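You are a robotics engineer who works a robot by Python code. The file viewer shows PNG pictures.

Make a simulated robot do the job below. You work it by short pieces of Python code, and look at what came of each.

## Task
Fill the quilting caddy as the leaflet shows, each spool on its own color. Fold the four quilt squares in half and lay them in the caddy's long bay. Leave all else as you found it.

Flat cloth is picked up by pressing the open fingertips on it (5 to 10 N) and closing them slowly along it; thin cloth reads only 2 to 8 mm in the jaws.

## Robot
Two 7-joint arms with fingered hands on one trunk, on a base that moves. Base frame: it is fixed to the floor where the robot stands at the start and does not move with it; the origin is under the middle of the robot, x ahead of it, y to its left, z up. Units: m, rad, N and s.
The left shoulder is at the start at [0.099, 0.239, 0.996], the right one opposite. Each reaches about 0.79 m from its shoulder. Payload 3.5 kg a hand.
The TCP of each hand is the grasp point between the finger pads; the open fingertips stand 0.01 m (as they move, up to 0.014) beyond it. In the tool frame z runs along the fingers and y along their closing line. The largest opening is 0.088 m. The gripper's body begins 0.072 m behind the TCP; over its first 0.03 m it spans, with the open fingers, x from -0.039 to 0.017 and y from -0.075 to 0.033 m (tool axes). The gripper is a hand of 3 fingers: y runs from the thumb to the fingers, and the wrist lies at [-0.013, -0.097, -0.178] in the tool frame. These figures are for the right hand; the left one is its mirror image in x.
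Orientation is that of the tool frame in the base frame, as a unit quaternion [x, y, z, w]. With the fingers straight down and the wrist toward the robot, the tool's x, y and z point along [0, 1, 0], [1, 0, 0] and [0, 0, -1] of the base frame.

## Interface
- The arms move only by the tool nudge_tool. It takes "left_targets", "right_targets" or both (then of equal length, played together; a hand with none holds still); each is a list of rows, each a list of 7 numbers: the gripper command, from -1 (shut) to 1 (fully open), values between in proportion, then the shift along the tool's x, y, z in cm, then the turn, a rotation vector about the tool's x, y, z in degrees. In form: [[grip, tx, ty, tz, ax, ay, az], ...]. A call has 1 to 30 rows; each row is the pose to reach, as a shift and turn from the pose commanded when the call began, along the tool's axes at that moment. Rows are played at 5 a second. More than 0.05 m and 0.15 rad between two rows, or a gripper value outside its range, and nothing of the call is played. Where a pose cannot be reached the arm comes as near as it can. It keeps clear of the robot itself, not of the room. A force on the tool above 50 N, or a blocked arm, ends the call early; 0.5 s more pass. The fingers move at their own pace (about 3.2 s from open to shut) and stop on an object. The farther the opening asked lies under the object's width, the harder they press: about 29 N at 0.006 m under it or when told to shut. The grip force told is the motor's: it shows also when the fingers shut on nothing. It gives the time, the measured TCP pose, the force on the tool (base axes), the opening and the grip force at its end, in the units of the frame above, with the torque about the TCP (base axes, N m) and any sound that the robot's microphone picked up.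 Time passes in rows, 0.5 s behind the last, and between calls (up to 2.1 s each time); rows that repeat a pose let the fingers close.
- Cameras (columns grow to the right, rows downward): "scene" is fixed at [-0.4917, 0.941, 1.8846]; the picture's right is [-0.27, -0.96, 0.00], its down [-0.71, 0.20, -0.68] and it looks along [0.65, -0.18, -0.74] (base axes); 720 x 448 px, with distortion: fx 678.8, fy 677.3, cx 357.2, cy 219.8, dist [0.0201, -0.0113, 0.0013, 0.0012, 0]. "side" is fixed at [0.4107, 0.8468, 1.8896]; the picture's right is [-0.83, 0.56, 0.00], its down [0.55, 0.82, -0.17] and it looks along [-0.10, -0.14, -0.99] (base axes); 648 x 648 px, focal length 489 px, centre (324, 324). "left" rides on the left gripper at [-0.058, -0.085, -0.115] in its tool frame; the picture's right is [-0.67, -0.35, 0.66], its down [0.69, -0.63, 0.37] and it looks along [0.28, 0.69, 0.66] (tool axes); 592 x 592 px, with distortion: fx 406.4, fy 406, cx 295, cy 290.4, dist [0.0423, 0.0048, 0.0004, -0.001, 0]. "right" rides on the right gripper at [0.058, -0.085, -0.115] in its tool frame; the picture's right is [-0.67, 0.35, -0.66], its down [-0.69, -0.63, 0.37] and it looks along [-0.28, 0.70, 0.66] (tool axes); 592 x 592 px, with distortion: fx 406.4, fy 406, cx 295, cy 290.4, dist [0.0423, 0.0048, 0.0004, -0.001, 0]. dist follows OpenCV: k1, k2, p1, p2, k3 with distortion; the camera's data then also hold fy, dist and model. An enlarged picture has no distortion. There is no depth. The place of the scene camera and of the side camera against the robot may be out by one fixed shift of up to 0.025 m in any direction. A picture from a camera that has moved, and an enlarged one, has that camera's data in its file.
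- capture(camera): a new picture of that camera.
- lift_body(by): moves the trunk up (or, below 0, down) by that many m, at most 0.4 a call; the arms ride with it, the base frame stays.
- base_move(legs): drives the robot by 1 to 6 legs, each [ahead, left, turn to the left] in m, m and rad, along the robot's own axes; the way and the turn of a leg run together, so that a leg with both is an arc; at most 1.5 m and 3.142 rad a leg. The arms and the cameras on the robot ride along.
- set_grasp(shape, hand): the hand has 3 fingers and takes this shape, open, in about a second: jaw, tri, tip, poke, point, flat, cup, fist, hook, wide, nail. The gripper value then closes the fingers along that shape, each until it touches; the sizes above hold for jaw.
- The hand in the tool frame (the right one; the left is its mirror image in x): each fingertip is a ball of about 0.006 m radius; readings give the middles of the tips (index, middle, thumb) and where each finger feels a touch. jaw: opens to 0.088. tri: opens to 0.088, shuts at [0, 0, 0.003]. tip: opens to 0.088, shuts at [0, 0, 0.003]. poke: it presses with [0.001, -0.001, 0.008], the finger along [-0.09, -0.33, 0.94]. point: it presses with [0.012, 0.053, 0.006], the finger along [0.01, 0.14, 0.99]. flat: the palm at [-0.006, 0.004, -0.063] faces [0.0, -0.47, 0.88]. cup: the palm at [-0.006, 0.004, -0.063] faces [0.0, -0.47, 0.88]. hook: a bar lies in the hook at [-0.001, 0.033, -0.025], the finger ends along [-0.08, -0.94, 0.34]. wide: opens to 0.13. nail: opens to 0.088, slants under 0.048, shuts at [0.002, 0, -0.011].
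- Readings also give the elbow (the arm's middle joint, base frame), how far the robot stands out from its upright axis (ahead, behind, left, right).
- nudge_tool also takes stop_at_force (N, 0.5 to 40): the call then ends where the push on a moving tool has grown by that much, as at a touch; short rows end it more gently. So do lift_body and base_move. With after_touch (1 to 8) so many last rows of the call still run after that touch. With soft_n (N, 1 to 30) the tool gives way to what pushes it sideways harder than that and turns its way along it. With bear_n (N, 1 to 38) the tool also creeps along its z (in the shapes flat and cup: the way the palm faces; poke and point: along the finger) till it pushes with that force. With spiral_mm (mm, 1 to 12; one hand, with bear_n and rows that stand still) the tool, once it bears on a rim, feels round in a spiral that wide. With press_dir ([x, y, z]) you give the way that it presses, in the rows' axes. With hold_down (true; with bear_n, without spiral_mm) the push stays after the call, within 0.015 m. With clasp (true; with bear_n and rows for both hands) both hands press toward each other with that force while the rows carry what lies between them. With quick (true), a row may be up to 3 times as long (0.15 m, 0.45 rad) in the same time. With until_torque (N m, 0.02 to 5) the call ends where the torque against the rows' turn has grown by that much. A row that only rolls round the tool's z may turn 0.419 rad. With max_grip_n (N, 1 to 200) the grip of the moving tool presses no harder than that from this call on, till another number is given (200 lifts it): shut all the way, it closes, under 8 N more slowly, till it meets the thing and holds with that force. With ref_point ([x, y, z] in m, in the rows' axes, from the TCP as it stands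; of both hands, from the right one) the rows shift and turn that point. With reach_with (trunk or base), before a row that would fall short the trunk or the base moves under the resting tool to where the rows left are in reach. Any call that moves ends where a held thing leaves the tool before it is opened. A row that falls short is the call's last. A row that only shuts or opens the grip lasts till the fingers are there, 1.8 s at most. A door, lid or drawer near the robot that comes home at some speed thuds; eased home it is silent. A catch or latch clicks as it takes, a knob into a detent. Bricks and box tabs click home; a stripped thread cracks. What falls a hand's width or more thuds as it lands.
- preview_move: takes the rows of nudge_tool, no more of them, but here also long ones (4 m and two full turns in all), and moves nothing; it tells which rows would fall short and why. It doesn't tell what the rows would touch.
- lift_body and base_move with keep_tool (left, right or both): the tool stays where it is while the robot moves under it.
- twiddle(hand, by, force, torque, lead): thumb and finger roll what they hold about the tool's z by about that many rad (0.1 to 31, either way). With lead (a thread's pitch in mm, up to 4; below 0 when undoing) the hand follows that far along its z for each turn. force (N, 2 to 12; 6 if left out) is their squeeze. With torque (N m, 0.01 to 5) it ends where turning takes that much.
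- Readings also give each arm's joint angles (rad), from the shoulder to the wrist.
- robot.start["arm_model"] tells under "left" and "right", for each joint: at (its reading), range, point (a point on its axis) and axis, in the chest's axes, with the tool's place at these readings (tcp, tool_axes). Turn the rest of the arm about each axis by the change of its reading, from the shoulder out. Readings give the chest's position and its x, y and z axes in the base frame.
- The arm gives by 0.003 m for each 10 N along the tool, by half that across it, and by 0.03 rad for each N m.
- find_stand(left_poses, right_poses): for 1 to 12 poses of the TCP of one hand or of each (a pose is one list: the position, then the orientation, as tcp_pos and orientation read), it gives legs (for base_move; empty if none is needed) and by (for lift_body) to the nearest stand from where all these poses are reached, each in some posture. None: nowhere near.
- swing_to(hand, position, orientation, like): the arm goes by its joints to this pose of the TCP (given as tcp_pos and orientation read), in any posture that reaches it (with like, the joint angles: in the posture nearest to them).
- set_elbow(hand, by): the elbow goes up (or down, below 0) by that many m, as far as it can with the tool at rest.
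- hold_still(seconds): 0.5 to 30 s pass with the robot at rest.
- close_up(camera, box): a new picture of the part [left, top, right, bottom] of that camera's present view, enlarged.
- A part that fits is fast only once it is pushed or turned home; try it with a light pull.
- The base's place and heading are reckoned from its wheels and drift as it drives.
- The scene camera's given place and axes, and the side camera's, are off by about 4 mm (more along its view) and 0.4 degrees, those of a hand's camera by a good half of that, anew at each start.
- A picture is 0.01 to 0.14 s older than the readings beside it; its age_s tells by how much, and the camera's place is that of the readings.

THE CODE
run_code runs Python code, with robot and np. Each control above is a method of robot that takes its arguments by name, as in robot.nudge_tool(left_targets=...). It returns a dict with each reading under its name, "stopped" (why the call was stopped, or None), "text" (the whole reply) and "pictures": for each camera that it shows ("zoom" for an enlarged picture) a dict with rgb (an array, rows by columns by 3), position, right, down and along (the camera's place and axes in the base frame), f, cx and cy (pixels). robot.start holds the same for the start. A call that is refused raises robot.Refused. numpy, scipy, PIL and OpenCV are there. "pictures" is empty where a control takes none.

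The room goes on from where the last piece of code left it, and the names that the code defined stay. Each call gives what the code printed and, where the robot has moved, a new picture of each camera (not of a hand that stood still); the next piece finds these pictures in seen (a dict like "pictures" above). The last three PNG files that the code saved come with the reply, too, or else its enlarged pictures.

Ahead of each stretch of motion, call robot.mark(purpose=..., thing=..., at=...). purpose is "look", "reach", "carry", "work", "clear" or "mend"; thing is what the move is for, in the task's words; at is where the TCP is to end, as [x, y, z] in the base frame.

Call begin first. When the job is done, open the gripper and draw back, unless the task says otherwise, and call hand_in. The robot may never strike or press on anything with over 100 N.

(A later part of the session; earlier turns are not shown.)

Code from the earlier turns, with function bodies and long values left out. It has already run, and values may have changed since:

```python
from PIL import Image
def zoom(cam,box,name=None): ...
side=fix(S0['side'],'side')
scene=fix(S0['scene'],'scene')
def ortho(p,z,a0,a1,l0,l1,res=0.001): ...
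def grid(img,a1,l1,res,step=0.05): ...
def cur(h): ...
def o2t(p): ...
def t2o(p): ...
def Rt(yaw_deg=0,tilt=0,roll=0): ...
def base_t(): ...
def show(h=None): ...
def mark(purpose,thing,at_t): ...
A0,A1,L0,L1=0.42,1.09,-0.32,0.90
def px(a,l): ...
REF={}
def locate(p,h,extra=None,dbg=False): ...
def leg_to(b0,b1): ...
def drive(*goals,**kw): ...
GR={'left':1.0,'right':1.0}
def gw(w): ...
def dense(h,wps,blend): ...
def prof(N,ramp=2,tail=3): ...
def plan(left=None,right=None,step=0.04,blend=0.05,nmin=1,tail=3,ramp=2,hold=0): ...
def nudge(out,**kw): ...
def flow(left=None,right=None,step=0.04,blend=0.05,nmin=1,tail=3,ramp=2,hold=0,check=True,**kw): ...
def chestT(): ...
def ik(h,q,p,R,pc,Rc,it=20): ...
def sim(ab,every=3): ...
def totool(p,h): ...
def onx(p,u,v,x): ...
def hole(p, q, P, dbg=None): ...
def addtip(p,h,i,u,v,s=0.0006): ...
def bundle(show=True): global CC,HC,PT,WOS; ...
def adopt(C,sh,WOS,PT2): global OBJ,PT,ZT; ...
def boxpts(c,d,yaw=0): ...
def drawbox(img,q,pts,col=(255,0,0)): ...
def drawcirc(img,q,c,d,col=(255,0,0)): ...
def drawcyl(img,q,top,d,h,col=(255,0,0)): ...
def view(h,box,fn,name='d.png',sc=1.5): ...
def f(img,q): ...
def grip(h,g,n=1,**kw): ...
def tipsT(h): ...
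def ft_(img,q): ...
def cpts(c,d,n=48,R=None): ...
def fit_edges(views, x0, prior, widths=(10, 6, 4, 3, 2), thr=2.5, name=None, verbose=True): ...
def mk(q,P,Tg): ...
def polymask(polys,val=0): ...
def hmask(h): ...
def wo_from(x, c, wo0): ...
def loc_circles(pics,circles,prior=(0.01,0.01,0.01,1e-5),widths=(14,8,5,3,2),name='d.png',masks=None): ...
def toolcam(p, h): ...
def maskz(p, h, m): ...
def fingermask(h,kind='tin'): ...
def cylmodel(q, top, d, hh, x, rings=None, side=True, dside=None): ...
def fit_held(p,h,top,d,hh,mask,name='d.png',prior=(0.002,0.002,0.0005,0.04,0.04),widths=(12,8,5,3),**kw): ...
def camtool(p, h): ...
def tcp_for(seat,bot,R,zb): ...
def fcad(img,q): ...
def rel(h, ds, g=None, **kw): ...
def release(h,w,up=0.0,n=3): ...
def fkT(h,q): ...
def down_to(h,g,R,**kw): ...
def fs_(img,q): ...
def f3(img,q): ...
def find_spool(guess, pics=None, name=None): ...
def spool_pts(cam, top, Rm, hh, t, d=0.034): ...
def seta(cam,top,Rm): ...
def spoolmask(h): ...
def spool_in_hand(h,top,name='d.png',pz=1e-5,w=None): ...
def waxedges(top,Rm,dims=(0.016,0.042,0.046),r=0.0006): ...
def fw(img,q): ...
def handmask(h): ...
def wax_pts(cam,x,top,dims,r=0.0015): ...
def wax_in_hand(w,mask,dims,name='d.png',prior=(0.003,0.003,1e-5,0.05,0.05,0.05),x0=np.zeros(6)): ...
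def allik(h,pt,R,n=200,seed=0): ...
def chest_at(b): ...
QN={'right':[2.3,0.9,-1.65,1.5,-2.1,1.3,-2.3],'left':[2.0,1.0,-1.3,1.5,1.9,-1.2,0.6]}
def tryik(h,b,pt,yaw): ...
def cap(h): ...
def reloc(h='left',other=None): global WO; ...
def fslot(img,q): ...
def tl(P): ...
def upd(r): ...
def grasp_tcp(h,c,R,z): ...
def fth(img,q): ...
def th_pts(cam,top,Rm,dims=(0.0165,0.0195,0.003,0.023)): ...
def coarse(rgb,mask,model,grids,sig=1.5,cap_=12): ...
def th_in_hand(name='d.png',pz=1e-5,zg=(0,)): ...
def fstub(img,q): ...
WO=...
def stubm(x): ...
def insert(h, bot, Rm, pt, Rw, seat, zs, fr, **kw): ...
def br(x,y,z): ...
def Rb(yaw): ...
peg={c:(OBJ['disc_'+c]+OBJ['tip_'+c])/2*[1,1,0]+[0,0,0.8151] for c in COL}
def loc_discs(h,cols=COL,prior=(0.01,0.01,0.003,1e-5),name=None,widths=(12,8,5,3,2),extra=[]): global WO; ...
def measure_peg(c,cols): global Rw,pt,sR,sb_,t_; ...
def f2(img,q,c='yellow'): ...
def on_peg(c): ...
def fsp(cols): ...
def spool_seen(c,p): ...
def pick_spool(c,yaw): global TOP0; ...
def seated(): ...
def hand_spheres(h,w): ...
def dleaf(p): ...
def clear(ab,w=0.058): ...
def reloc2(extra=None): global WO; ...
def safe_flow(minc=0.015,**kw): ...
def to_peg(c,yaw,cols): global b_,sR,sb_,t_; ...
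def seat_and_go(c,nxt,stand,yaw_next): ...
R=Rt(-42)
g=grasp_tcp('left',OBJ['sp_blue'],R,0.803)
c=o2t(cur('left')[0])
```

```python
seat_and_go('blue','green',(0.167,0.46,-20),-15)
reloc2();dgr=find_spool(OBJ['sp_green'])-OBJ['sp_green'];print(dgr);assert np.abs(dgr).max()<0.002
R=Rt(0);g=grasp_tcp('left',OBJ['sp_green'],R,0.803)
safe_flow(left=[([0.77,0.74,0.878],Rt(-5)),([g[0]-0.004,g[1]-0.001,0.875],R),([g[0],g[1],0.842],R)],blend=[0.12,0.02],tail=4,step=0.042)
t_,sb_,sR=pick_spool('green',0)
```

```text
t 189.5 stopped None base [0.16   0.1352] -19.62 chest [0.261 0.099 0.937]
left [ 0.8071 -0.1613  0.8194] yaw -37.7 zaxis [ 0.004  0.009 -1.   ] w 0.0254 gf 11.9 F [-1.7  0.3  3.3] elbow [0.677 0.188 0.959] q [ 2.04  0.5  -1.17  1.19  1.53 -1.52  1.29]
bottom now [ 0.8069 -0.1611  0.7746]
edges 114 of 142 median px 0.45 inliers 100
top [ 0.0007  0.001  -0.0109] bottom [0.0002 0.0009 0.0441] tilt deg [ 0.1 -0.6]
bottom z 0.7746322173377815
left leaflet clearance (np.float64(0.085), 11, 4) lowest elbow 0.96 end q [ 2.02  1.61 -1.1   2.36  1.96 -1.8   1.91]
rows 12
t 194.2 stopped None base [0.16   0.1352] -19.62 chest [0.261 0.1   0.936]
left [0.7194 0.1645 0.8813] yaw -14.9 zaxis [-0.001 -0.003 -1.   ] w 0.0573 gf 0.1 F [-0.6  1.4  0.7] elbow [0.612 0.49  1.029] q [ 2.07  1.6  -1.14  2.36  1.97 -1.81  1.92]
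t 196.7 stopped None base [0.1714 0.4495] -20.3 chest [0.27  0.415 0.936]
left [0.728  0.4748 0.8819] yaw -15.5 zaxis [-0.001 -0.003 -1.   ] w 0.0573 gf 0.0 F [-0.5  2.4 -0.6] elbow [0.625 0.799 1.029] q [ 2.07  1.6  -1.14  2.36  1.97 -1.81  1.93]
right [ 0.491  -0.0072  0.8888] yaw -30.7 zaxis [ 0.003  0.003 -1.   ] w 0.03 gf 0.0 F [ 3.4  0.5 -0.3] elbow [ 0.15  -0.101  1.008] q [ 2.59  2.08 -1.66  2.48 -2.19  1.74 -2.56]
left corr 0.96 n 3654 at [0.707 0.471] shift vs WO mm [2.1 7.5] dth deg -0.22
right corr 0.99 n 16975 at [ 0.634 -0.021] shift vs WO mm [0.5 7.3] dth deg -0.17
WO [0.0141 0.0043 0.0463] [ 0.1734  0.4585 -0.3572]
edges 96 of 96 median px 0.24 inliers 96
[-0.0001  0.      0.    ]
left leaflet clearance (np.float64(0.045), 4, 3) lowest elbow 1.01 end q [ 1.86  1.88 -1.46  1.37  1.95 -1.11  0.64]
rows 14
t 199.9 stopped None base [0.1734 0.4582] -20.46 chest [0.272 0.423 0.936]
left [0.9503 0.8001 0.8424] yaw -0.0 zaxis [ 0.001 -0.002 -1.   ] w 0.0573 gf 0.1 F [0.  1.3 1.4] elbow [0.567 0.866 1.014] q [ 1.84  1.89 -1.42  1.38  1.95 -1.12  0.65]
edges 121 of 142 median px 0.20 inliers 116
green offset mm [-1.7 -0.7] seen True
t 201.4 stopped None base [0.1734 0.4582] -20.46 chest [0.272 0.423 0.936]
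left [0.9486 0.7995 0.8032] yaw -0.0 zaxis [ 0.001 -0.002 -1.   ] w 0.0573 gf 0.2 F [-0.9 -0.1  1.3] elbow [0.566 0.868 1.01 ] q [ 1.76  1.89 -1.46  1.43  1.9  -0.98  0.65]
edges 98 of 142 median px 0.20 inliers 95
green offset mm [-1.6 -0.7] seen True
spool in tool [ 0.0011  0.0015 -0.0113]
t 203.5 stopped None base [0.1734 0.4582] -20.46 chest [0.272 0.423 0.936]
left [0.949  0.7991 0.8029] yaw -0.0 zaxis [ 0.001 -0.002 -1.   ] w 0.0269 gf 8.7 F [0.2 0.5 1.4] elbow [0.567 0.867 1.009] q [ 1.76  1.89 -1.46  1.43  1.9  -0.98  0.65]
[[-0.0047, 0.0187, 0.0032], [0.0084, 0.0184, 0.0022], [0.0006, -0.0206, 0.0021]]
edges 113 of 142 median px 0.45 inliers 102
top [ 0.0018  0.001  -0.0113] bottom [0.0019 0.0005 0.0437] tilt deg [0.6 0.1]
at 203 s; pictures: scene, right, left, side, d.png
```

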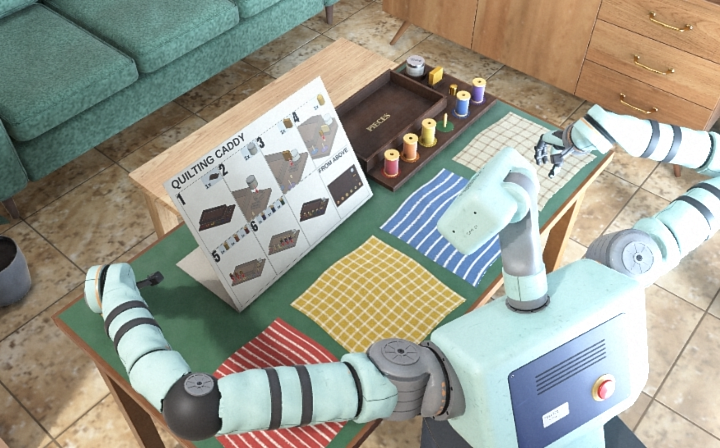

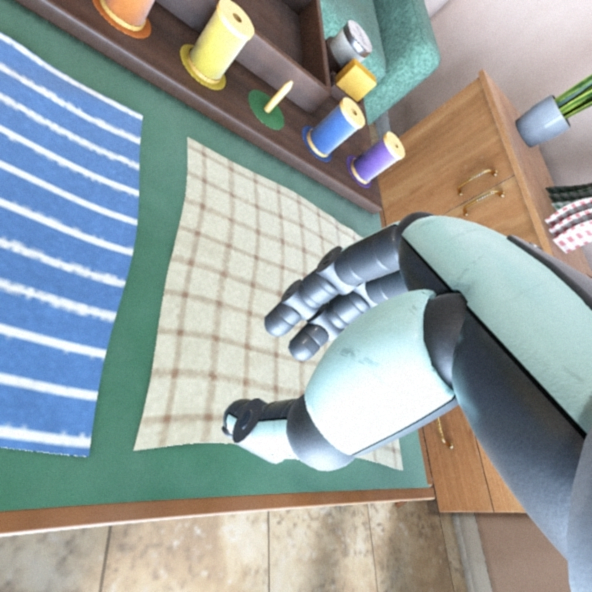

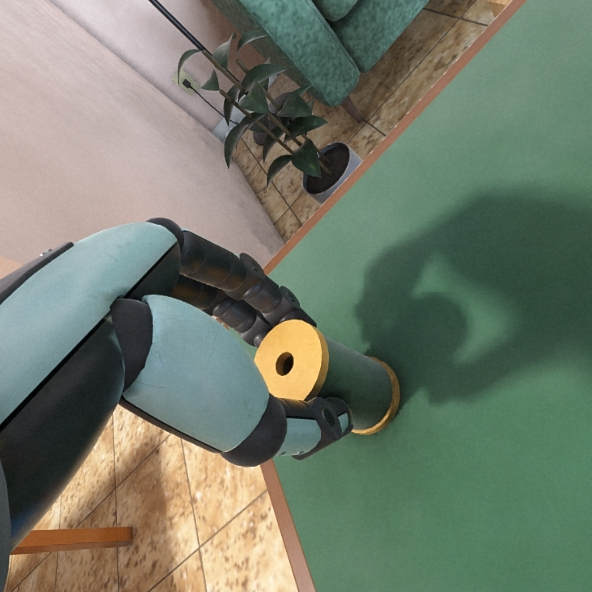

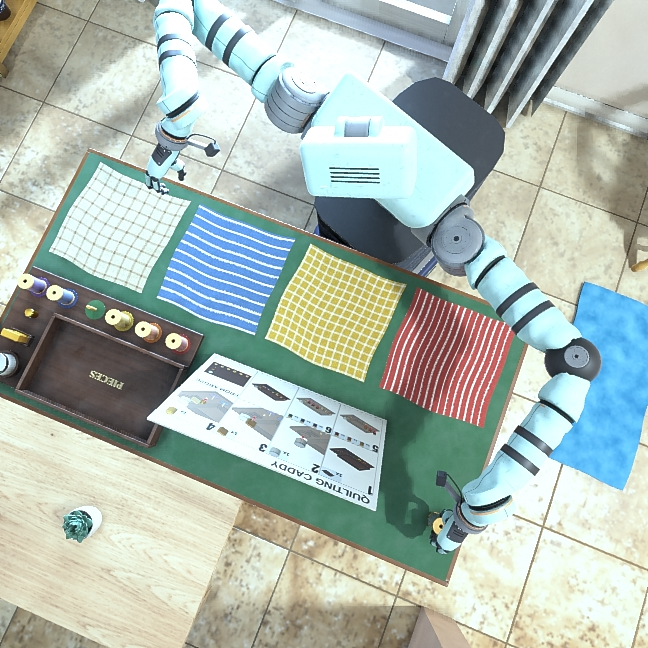

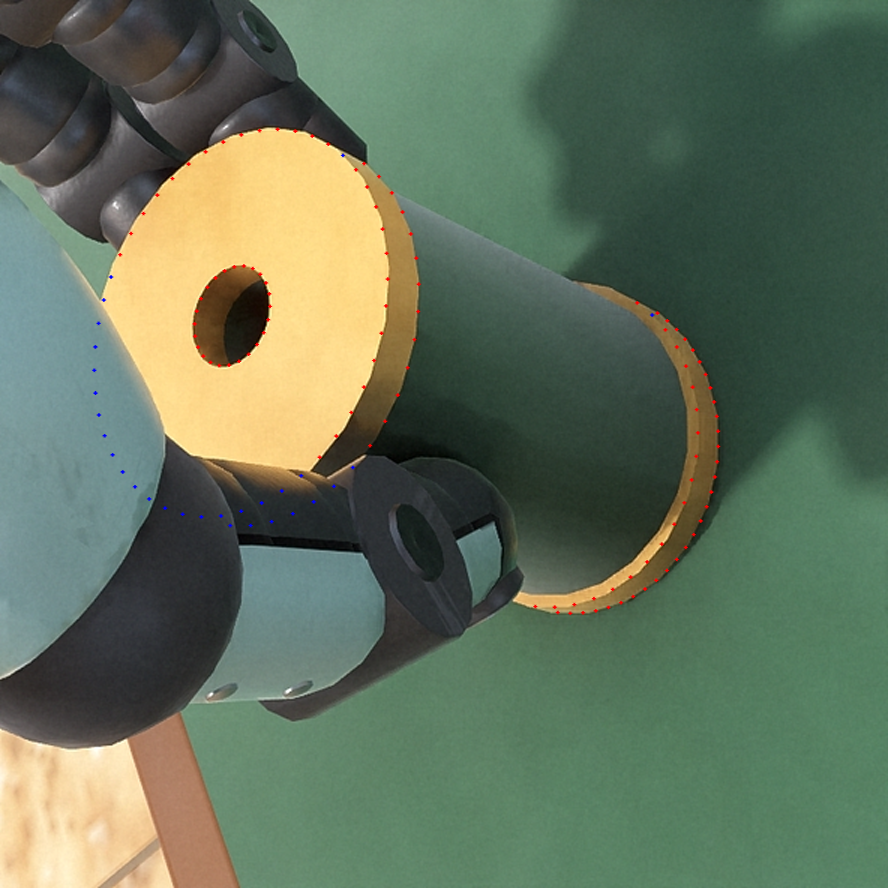

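```python
mark('carry','green spool',[*peg['green'][:2],0.819])
c=o2t(cur('left')[0])
safe_flow(left=[([c[0],c[1],0.87],None),([0.76,0.75,0.895],Rt(-15)),([0.715,0.45,0.897],Rt(-38))],blend=[0.04,0.12],step=0.042)
r=drive((0.172,0.15,-14))
reloc('left')
loc_discs('left',['green'],prior=(0.004,0.004,1e-5,1e-5),widths=(6,4,3,2))
to_peg('green',-36,['green'])
```

```text
left leaflet clearance (np.float64(0.062), 8, 4) lowest elbow 1.01 end q [ 1.99  1.58 -1.01  2.31  1.99 -1.59  1.45]
rows 16
t 207.2 stopped None base [0.1734 0.4582] -20.46 chest [0.272 0.423 0.935]
left [0.7146 0.4495 0.8969] yaw -37.8 zaxis [-0.001  0.008 -1.   ] w 0.0261 gf 8.2 F [-1.   2.   0.5] elbow [0.63  0.803 1.032] q [ 2.09  1.59 -1.11  2.31  2.   -1.58  1.46]
t 209.6 stopped None base [0.1709 0.1537] -13.82 chest [0.273 0.127 0.935]
left [0.7098 0.2032 0.8964] yaw -31.3 zaxis [-0.002  0.008 -1.   ] w 0.0261 gf 8.3 F [-2.2  0.5  1.5] elbow [0.587 0.546 1.031] q [ 2.09  1.59 -1.11  2.32  2.   -1.57  1.46]
right [ 0.539  -0.2684  0.8877] yaw -24.5 zaxis [ 0.003  0.005 -1.   ] w 0.03 gf 0.1 F [ 1.5  0.7 -0.1] elbow [ 0.21  -0.399  1.007] q [ 2.59  2.08 -1.66  2.48 -2.19  1.74 -2.56]
left corr 0.99 n 7527 at [0.701 0.128] shift vs WO mm [-0.4  0.3] dth deg 0.17
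edges 47 of 48 median px 0.27 inliers 44
at [ 0.807 -0.089] dA dL mm [-0.2  1.2] dth deg -0.00 dz mm -0.0
edges 111 of 142 median px 0.26 inliers 99
top [ 0.0022  0.001  -0.0113] bottom [0.0015 0.0004 0.0436] tilt deg [ 0.6 -0.8]
left leaflet clearance (np.float64(0.094), 0, 4) lowest elbow 1.00 end q [ 2.17  0.53 -1.23  1.26  1.67 -1.53  1.31]
rows 11
t 212.8 stopped None base [0.1701 0.1538] -13.64 chest [0.273 0.127 0.935]
left [ 0.806  -0.0892  0.8706] yaw -36.0 zaxis [ 0.02   0.002 -1.   ] w 0.0261 gf 9.3 F [-2.4  1.7  1.7] elbow [0.671 0.257 1.001] q [ 2.18  0.54 -1.23  1.27  1.67 -1.54  1.32]
edges 25 of 48 median px 0.25 inliers 25
at [ 0.807 -0.089] dA dL mm [ 1.3 -1.3] dth deg -0.00 dz mm -0.0
edges 110 of 142 median px 0.27 inliers 106
top [ 0.0028  0.0008 -0.0113] bottom [0.0018 0.0003 0.0436] tilt deg [ 0.5 -1. ]
spool bottom [ 0.8089 -0.0891  0.8263] peg [ 0.8071 -0.0891  0.8151] axis [ 0.003 -0.007 -1.   ]
at 213 s; pictures: scene, right, left, side, d.png, d1.png
```

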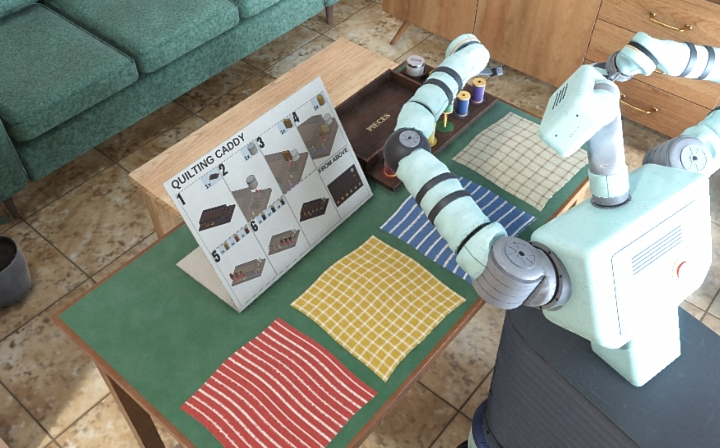

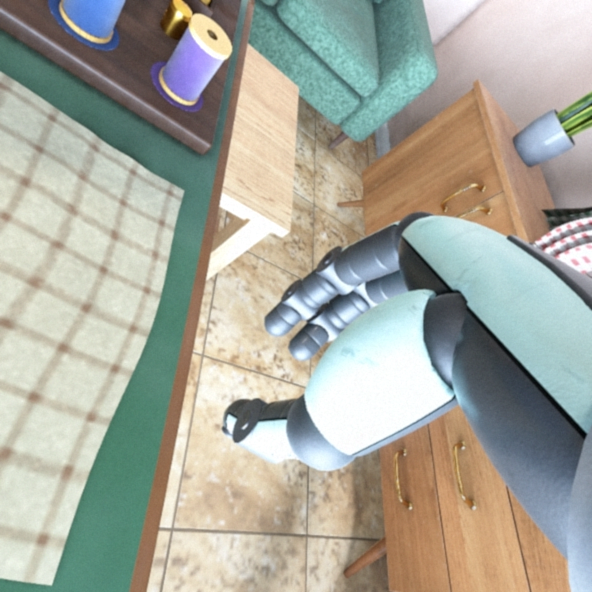

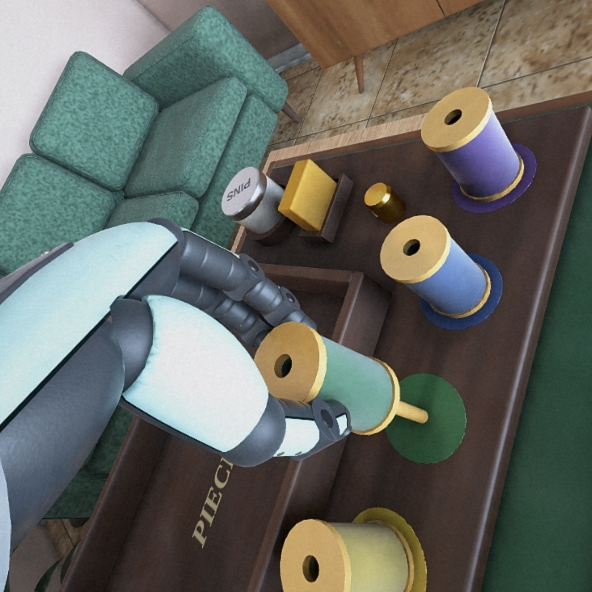

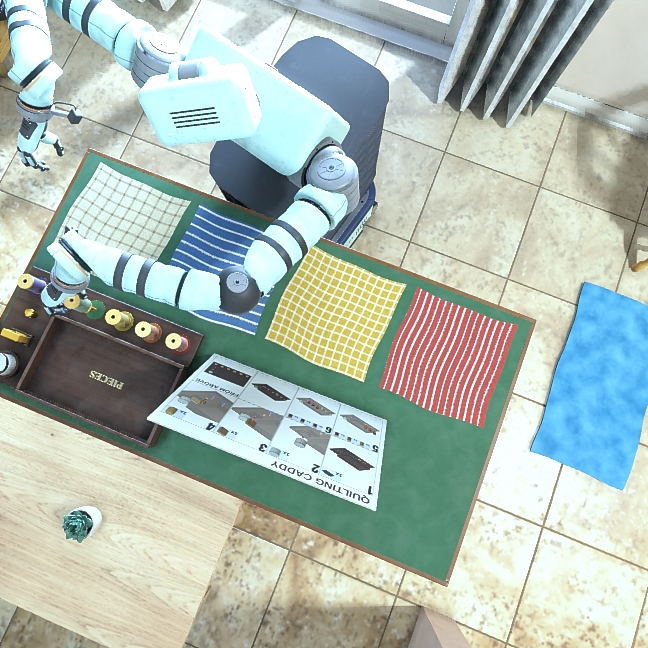

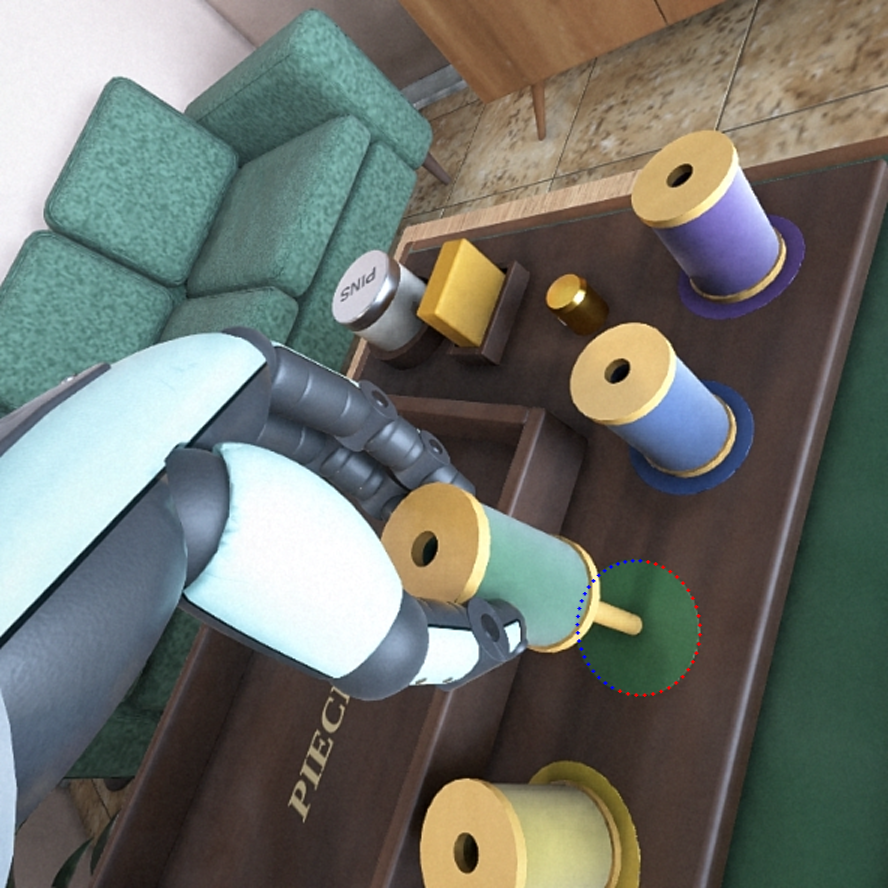

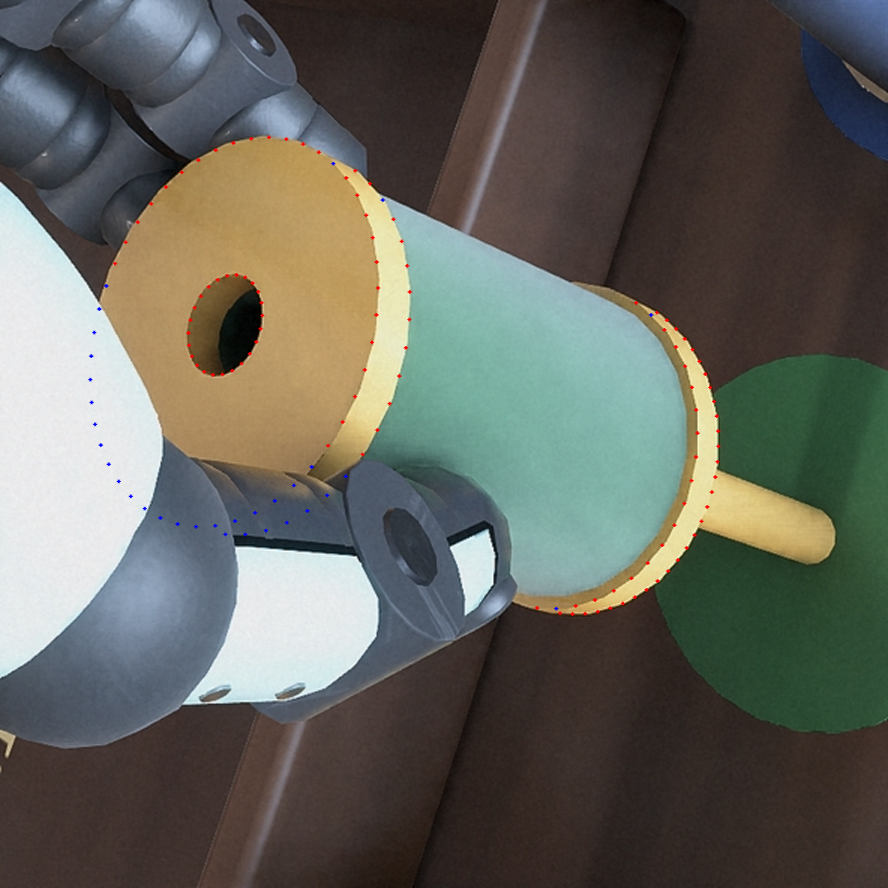

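```python
r=on_peg('green');assert seated()
def tryik2(h,b,pt,yaw,tilt=0,q0=None,v=True):
    pc,Rc=chest_at(b);q,e,pts=ik(h,QN[h] if q0 is None else q0,t2o(pt),Rt(yaw,tilt),pc,Rc,100)
    if v:print(h[0],np.round(pt,3),yaw,tilt,'q',q.round(2),'elbow',o2t(pts[3]).round(2),'err %.3f'%e)
    return q
for h,s in(('right',-1),('left',1)):
    q=None
    for b,pt_ in(((0.07,0,0),[0.60,s*0.09,0.765]),((0.07,0,0),[0.60,s*0.09,0.96]),((0.19,0,0),[0.89,s*0.09,0.96]),((0.19,0,0),[0.89,s*0.09,0.89]),((0.19,0,0),[0.95,s*0.09,0.83]),((0.19,0,0),[0.985,s*0.09,0.79]),((0.19,0,0),[0.985,s*0.09,0.86])):
        q=tryik2(h,b,pt_,-s*6,0,q)
```

```text
t 215.4 stopped None base [0.1714 0.1524] -13.64 chest [0.274 0.126 0.935]
left [ 0.8048 -0.0908  0.8187] yaw -36.0 zaxis [ 0.014  0.011 -1.   ] w 0.0261 gf 8.4 F [-2.9  0.7  2.9] elbow [0.677 0.259 0.974] q [ 2.09  0.53 -1.26  1.32  1.57 -1.48  1.36]
bottom now [ 0.8062 -0.089   0.7745]
edges 110 of 142 median px 0.49 inliers 89
top [ 0.0032  0.0011 -0.0113] bottom [0.0022 0.0006 0.0436] tilt deg [ 0.6 -1. ]
bottom z 0.7745213602567069
r [ 0.6   -0.09   0.765] 6 0 q [ 2.31  1.1  -1.77  2.29 -2.5   1.43 -1.81] elbow [ 0.48 -0.38  1.05] err 0.000
r [ 0.6  -0.09  0.96] 6 0 q [ 2.71  1.2  -1.63  2.05 -1.98  1.61 -2.3 ] elbow [ 0.42 -0.39  1.13] err 0.000
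r [ 0.89 -0.09  0.96] 6 0 q [ 2.52  0.93 -1.68  1.34 -1.92  1.43 -2.69] elbow [ 0.6  -0.32  1.1 ] err 0.000
r [ 0.89 -0.09  0.89] 6 0 q [ 2.41  0.95 -1.69  1.48 -2.    1.31 -2.51] elbow [ 0.61 -0.33  1.07] err 0.000
r [ 0.95 -0.09  0.83] 6 0 q [ 2.26  0.8  -1.69  1.19 -1.98  1.17 -2.59] elbow [ 0.64 -0.3   1.03] err 0.000
r [ 0.985 -0.09   0.79 ] 6 0 q [ 2.16  0.68 -1.67  0.95 -1.94  1.09 -2.7 ] elbow [ 0.65 -0.27  0.99] err 0.000
r [ 0.985 -0.09   0.86 ] 6 0 q [ 2.27  0.68 -1.66  0.87 -1.87  1.22 -2.84] elbow [ 0.65 -0.26  1.02] err 0.000
l [0.6   0.09  0.765] -6 0 q [ 2.12  1.15 -1.56  2.31  1.48 -1.57  2.12] elbow [0.48 0.39 1.01] err 0.000
l [0.6  0.09 0.96] -6 0 q [ 2.54  1.23 -1.42  2.07  2.12 -1.75  1.86] elbow [0.43 0.39 1.1 ] err 0.000
l [0.89 0.09 0.96] -6 0 q [ 2.33  0.96 -1.37  1.36  1.94 -1.63  1.35] elbow [0.62 0.33 1.06] err 0.000
l [0.89 0.09 0.89] -6 0 q [ 2.22  0.98 -1.4   1.5   1.79 -1.51  1.41] elbow [0.62 0.34 1.03] err 0.000
l [0.95 0.09 0.83] -6 0 q [ 2.09  0.84 -1.39  1.22  1.67 -1.35  1.22] elbow [0.64 0.31 0.99] err 0.000
l [0.985 0.09  0.79 ] -6 0 q [ 2.02  0.71 -1.38  0.98  1.62 -1.24  1.06] elbow [0.66 0.28 0.96] err 0.000
l [0.985 0.09  0.86 ] -6 0 q [ 2.13  0.71 -1.34  0.91  1.74 -1.37  1.02] elbow [0.65 0.27 1.  ] err 0.000
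at 215 s; pictures: scene, left, side, 353_zoom.png
```

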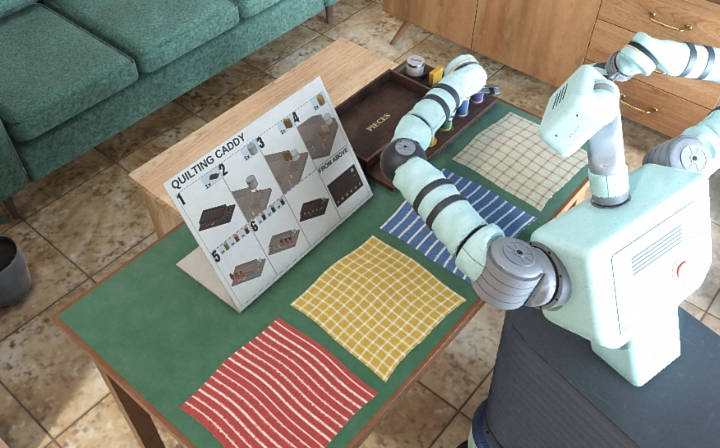

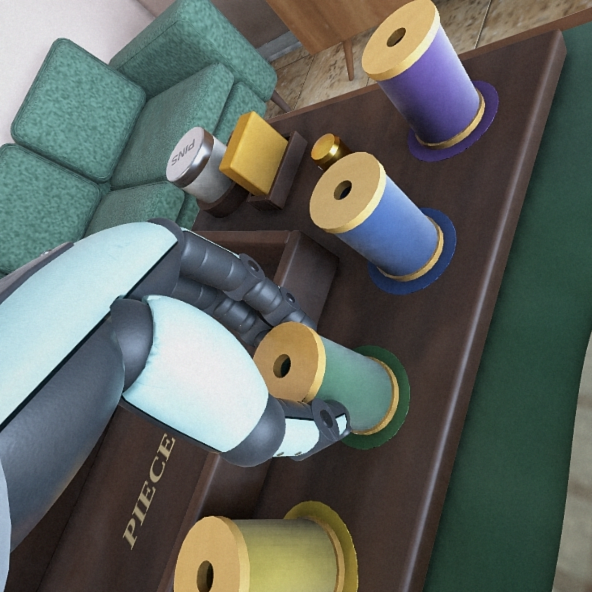

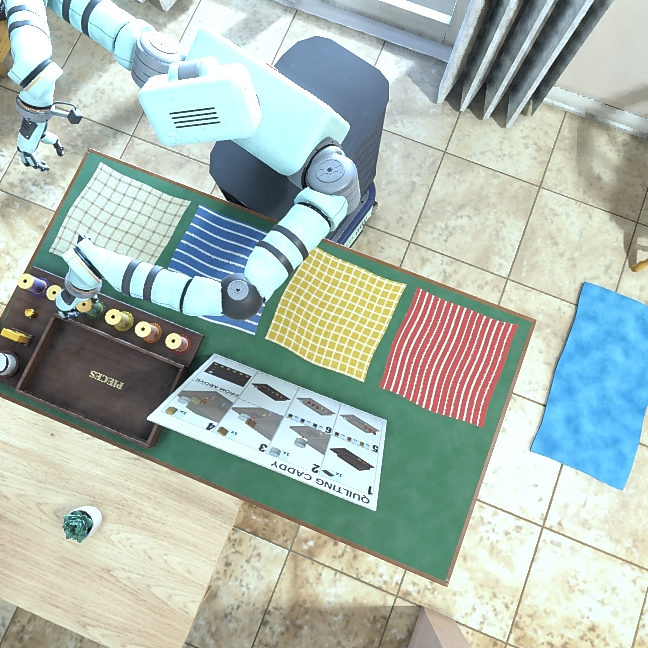

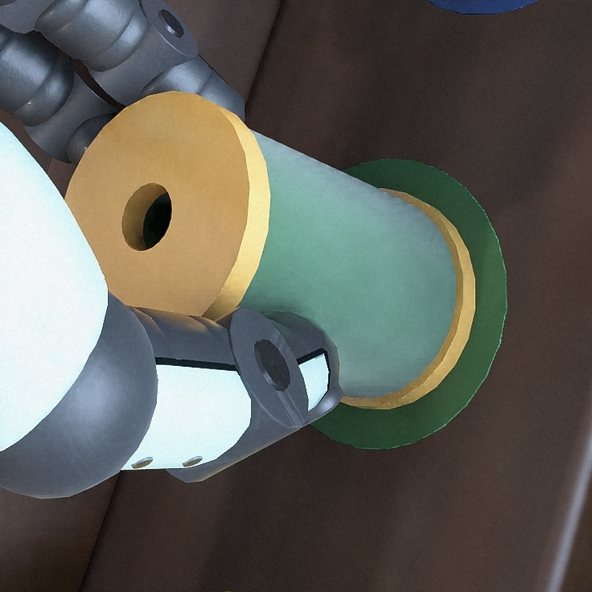

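```python
import inspect
show()
print(GR, WO)
```

```text
t 215.4 stopped None base [0.1714 0.1524] -13.64 chest [0.274 0.126 0.935]
left [ 0.8048 -0.0908  0.8187] yaw -36.0 zaxis [ 0.014  0.011 -1.   ] w 0.0261 gf 8.4 F [-2.9  0.7  2.9] elbow [0.677 0.259 0.974] q [ 2.09  0.53 -1.26  1.32  1.57 -1.48  1.36]
right [ 0.5407 -0.2683  0.888 ] yaw -24.2 zaxis [ 0.003  0.005 -1.   ] w 0.03 gf 0.0 F [ 1.   0.6 -0.5] elbow [ 0.212 -0.4    1.007] q [ 2.59  2.09 -1.66  2.48 -2.19  1.74 -2.56]
{'left': -1.0, 'right': -0.3181818181818181} [0.016  0.0032 0.0493]
at 215 s; pictures: none, as the robot has not moved
```

```python
p=o2t(cur('left')[0])
mark('clear','green spool',[p[0],p[1],0.885])
release('left',0.049);show('left')
r=flow(left=[([p[0],p[1],0.885],None)],step=0.03,tail=1,ramp=1)
```

```text
t 216.8 stopped None base [0.1713 0.1525] -13.64 chest [0.274 0.125 0.935]
left [ 0.8048 -0.091   0.8176] yaw -36.0 zaxis [ 0.014  0.011 -1.   ] w 0.0472 gf 0.0 F [-3.2  0.7  0.8] elbow [0.677 0.259 0.973] q [ 2.09  0.53 -1.26  1.32  1.57 -1.48  1.36]
rows 4
t 218.1 stopped None base [0.1713 0.1525] -13.64 chest [0.274 0.125 0.935]
left [ 0.805  -0.0907  0.8853] yaw -36.0 zaxis [ 0.014  0.009 -1.   ] w 0.0472 gf 0.0 F [-1.8  0.5  2.1] elbow [0.669 0.253 1.008] q [ 2.2   0.53 -1.2   1.24  1.71 -1.59  1.31]
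at 218 s; pictures: scene, left, side
```

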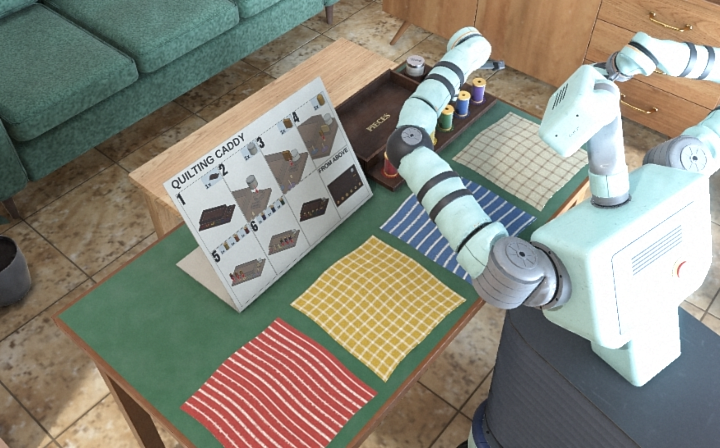

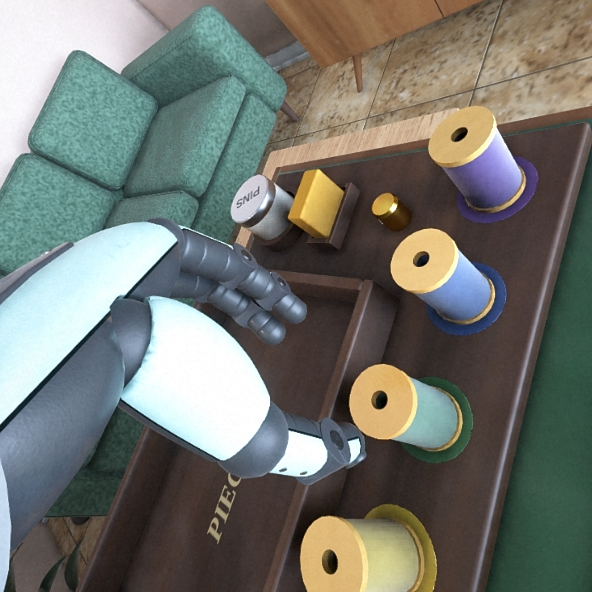

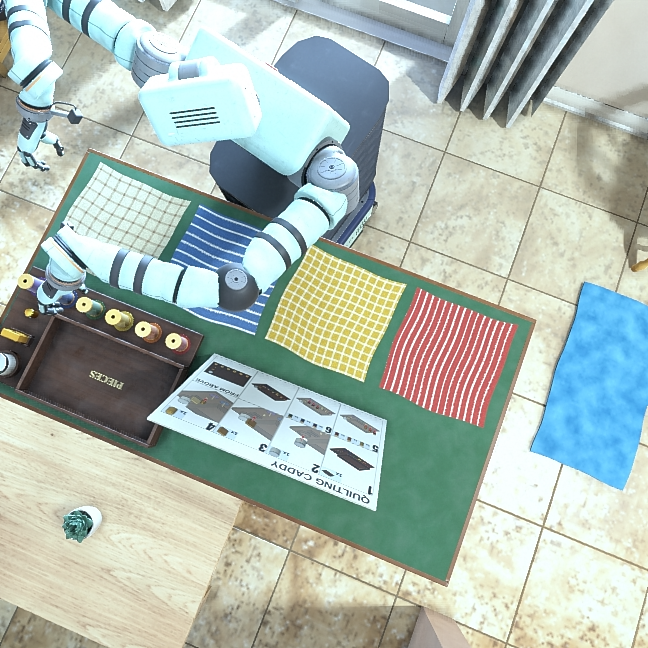

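```python
def clframe(n):
    c={k:OBJ['cl_%s_%s'%(n,k)] for k in('fr','nr','nl','fl') if 'cl_%s_%s'%(n,k) in OBJ}
    if 'nl' not in c:c['nl']=c['nr']+c['fl']-c['fr']
    mr=(c['fr']+c['nr'])/2;ml=(c['fl']+c['nl'])/2
    return (mr+ml)/2,(ml-mr)/np.linalg.norm(ml-mr)
for n in('blue','beige','yellow','red'):print(n,*[v.round(4) for v in clframe(n)])
c,u=clframe('blue')
for h,s,y in(('left',1,-6),('right',-1,6)):
    for A in(0.07,0.10,0.13):tryik2(h,(A,0.148,0),np.r_[(c+s*0.09*u)[:2],0.77],y)
mark('reach','blue quilt square',c+0.09*u+[0,0,0.009])
r=drive((0.08,0.148,0))
```

```text
blue [0.5987 0.1483 0.7605] [-0.0191  0.9998  0.002 ]
beige [ 0.599  -0.1323  0.7602] [0.0393 0.9992 0.0006]
yellow [0.5983 0.4292 0.7603] [0.0325 0.9995 0.001 ]
red [0.5982 0.7097 0.7602] [-0.0103  0.9999  0.0007]
l [0.597 0.238 0.77 ] -6 0 q [ 2.13  1.16 -1.56  2.32  1.5  -1.58  2.13] elbow [0.48 0.54 1.02] err 0.000
l [0.597 0.238 0.77 ] -6 0 q [ 2.15  1.16 -1.57  2.43  1.52 -1.64  2.25] elbow [0.51 0.54 1.02] err 0.000
l [0.597 0.238 0.77 ] -6 0 q [ 2.18  1.16 -1.58  2.48  1.55 -1.7   2.37] elbow [0.54 0.54 1.03] err 0.019
r [0.6   0.058 0.77 ] 6 0 q [ 2.32  1.1  -1.77  2.29 -2.49  1.43 -1.82] elbow [ 0.48 -0.23  1.05] err 0.000
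r [0.6   0.058 0.77 ] 6 0 q [ 2.34  1.11 -1.77  2.39 -2.52  1.49 -1.75] elbow [ 0.51 -0.23  1.05] err 0.000
r [0.6   0.058 0.77 ] 6 0 q [ 2.37  1.1  -1.77  2.48 -2.55  1.56 -1.68] elbow [ 0.54 -0.23  1.06] err 0.003
t 219.9 stopped None base [0.0797 0.1478] -0.24 chest [0.187 0.146 0.935]
left [0.7548 0.0645 0.884 ] yaw -22.0 zaxis [ 0.012  0.015 -1.   ] w 0.0472 gf 0.0 F [-0.4 -1.2  1.1] elbow [0.54  0.365 1.007] q [ 2.2   0.53 -1.21  1.25  1.7  -1.59  1.32]
right [ 0.5414 -0.1718  0.8877] yaw -10.3 zaxis [ 0.002  0.005 -1.   ] w 0.03 gf 0.1 F [1.7 1.  0.7] elbow [ 0.254 -0.378  1.007] q [ 2.59  2.08 -1.66  2.48 -2.19  1.74 -2.56]
at 220 s; pictures: scene, right, left, side
```

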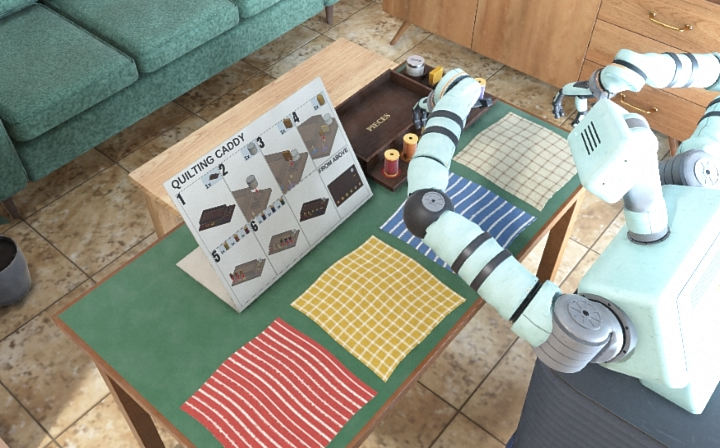

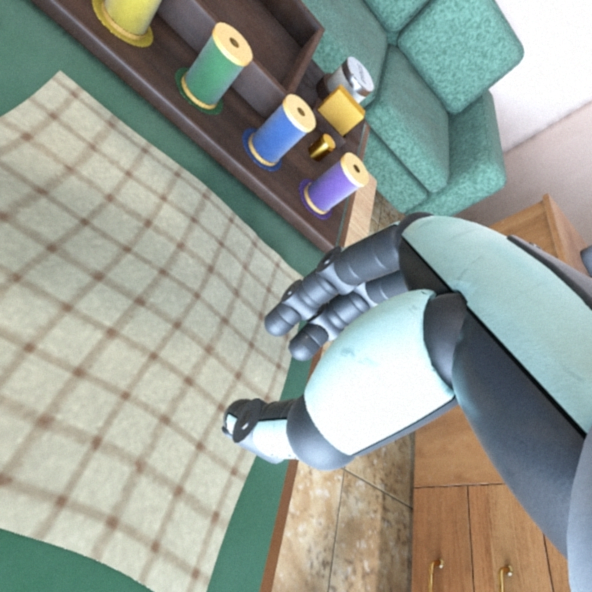

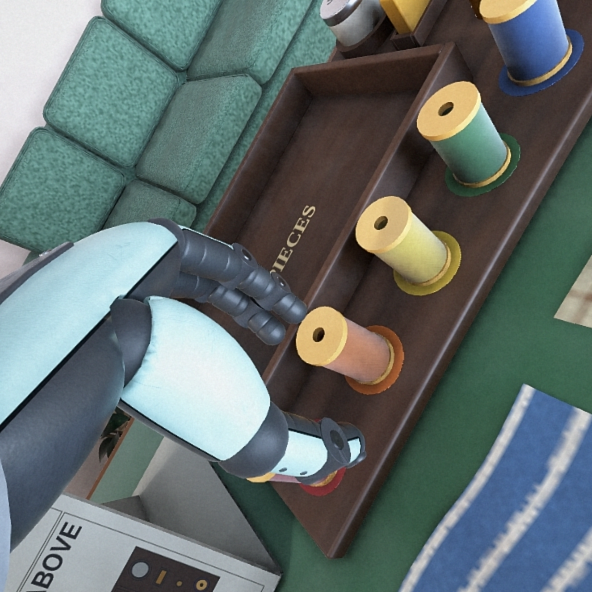

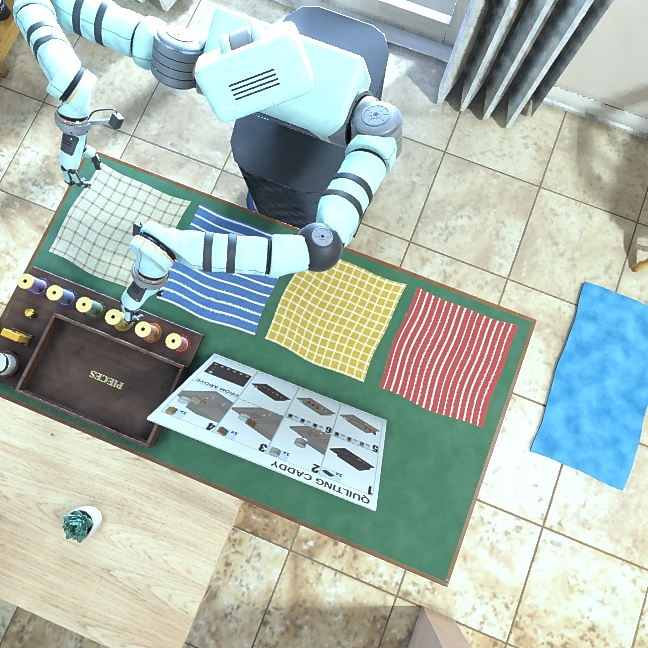

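```python
w1=locate(cap('right'),'right')
wo_old=WO.copy()
WO=w1
p=loc_discs('left',cols=['red','orange','yellow','green','blue'],name='d.png')
show()
o=ortho(side,0.7603,0.43,0.77,-0.29,0.87,0.001)
Image.fromarray(grid(o,0.77,0.87,0.001)).save('o1.png')
o=ortho(scene,0.7603,0.43,0.77,-0.29,0.87,0.001)
Image.fromarray(grid(o,0.77,0.87,0.001)).save('o2.png')
print(REF['cloth'][0].shape,A0,A1,L0,L1)
```

```text
right corr 0.98 n 13367 at [ 0.633 -0.129] shift vs WO mm [-2.7 -1.7] dth deg -0.05
edges 110 of 240 median px 0.28 inliers 106
at [ 0.807 -0.017] dA dL mm [1.2 0.6] dth deg 0.10 dz mm -0.0
t 219.9 stopped None base [0.0783 0.1459] -0.19 chest [0.186 0.145 0.935]
left [0.7534 0.0632 0.884 ] yaw -21.9 zaxis [ 0.012  0.015 -1.   ] w 0.0472 gf 0.0 F [-0.4 -1.2  1.1] elbow [0.539 0.364 1.007] q [ 2.2   0.53 -1.21  1.25  1.7  -1.59  1.32]
right [ 0.5402 -0.1732  0.8877] yaw -10.3 zaxis [ 0.002  0.005 -1.   ] w 0.03 gf 0.1 F [1.7 1.  0.7] elbow [ 0.253 -0.38   1.007] q [ 2.59  2.08 -1.66  2.48 -2.19  1.74 -2.56]
(671, 1220, 3) 0.42 1.09 -0.32 0.9
at 220 s; pictures: d.png, o1.png, o2.png
```

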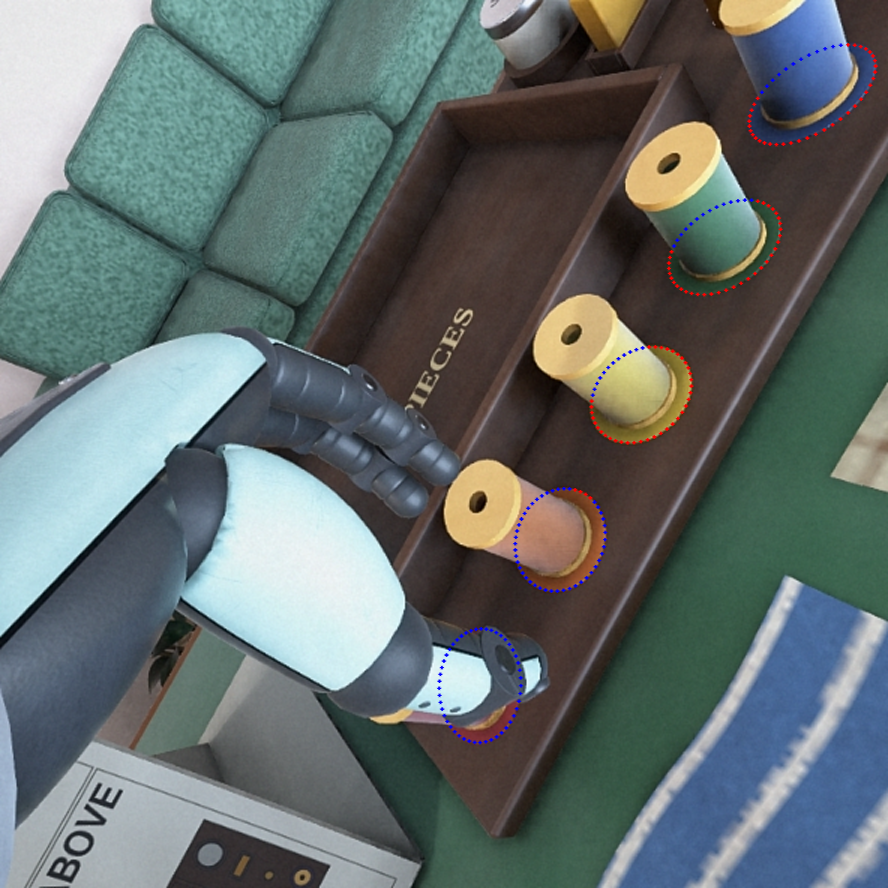

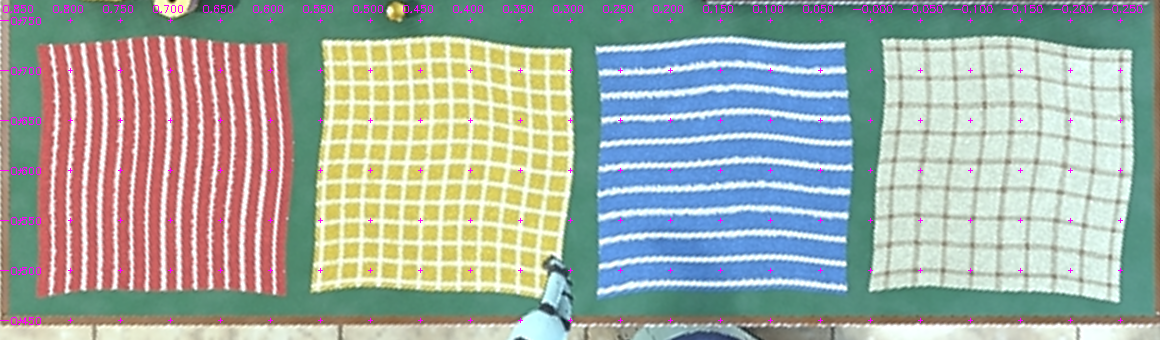

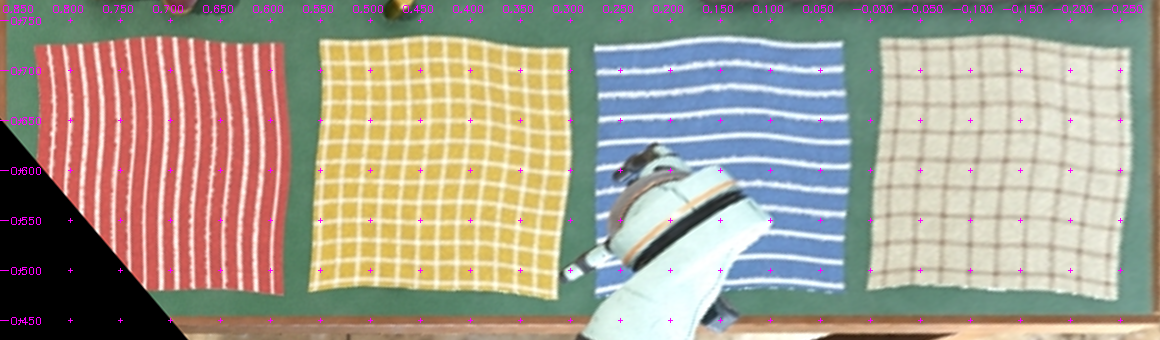

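```python
oo=ortho(side,0.7603,0.43,0.77,-0.29,0.87,0.0005).astype(float)
def edgesA(L):
    x=int(round((0.87-L)/0.0005));col=oo[:,x-4:x+5].mean(1);aa=0.77-np.arange(len(col))*0.0005
    out=[]
    for a0,sgn in((0.745,-1),(0.461,1)):
        i=int(round((0.77-a0)/0.0005));g=np.median(col[i-4:i+5],0);idx=np.arange(i,i-sgn*70,-sgn);d=np.linalg.norm(col[idx]-g,axis=1)
        k=np.argmax(d>0.5*d.max());out.append(aa[idx[k]])
    return out
def edgesL(A,Lc):
    y=int(round((0.77-A)/0.0005));rw=oo[y-4:y+5].mean(0);ll=0.87-np.arange(len(rw))*0.0005;out=[]
    for l0,sgn in((Lc+0.139,1),(Lc-0.141,-1)):
        i=int(round((0.87-l0)/0.0005));g=np.median(rw[i-2:i+3],0);idx=np.arange(i,i+sgn*60,sgn);d=np.linalg.norm(rw[idx]-g,axis=1)
        k=np.argmax(d>0.4*d.max());out.append(ll[idx[k]])
    return out
MID={}
for n in('blue','beige','yellow','red'):
    c,u=clframe(n);eL=edgesL(0.6,c[1]);print(n,'L edges at mid',np.round(eL,4))
    for dl in(0.11,0.09,0.06,0.03,0,-0.03,-0.06,-0.09,-0.11):
        f,nr=edgesA(c[1]+dl);print('   ',dl,round(f,4),round(nr,4),'mid %.4f'%((f+nr)/2),'len %.4f'%(f-nr))
w=zoom('right',[0,40,330,370])
```

```text
blue L edges at mid [0.272 0.018]
    0.11 0.724 0.479 mid 0.6015 len 0.2450
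    0.09 0.725 0.4815 mid 0.6033 len 0.2435
    0.06 0.727 0.4845 mid 0.6058 len 0.2425
    0.03 0.731 0.4845 mid 0.6078 len 0.2465
    0 0.733 0.484 mid 0.6085 len 0.2490
    -0.03 0.731 0.485 mid 0.6080 len 0.2460
    -0.06 0.7275 0.486 mid 0.6068 len 0.2415
    -0.09 0.726 0.4835 mid 0.6048 len 0.2425
    -0.11 0.7275 0.481 mid 0.6043 len 0.2465
beige L edges at mid [-0.007 -0.262]
    0.11 0.7315 0.4825 mid 0.6070 len 0.2490
    0.09 0.731 0.4845 mid 0.6078 len 0.2465
    0.06 0.7305 0.484 mid 0.6073 len 0.2465
    0.03 0.733 0.4815 mid 0.6073 len 0.2515
    0 0.7335 0.4795 mid 0.6065 len 0.2540
    -0.03 0.7305 0.4795 mid 0.6050 len 0.2510
    -0.06 0.7255 0.478 mid 0.6018 len 0.2475
    -0.09 0.721 0.473 mid 0.5970 len 0.2480
    -0.11 0.7205 0.4695 mid 0.5950 len 0.2510
yellow L edges at mid [0.552 0.298]
    0.11 0.73 0.482 mid 0.6060 len 0.2480
    0.09 0.7295 0.484 mid 0.6068 len 0.2455
    0.06 0.73 0.484 mid 0.6070 len 0.2460
    0.03 0.7325 0.4825 mid 0.6075 len 0.2500
    0 0.733 0.4805 mid 0.6068 len 0.2525
    -0.03 0.731 0.48 mid 0.6055 len 0.2510
    -0.06 0.7255 0.479 mid 0.6023 len 0.2465
    -0.09 0.722 0.475 mid 0.5985 len 0.2470
    -0.11 0.721 0.4655 mid 0.5933 len 0.2555
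red L edges at mid [0.832 0.58 ]
    0.11 0.726 0.4755 mid 0.6008 len 0.2505
    0.09 0.7245 0.479 mid 0.6018 len 0.2455
    0.06 0.7275 0.481 mid 0.6043 len 0.2465
    0.03 0.732 0.4805 mid 0.6062 len 0.2515
    0 0.734 0.4795 mid 0.6068 len 0.2545
    -0.03 0.7315 0.481 mid 0.6063 len 0.2505
    -0.06 0.728 0.481 mid 0.6045 len 0.2470
    -0.09 0.726 0.4785 mid 0.6022 len 0.2475
    -0.11 0.727 0.4765 mid 0.6018 len 0.2505
at 220 s; pictures: 363_zoom.png
```

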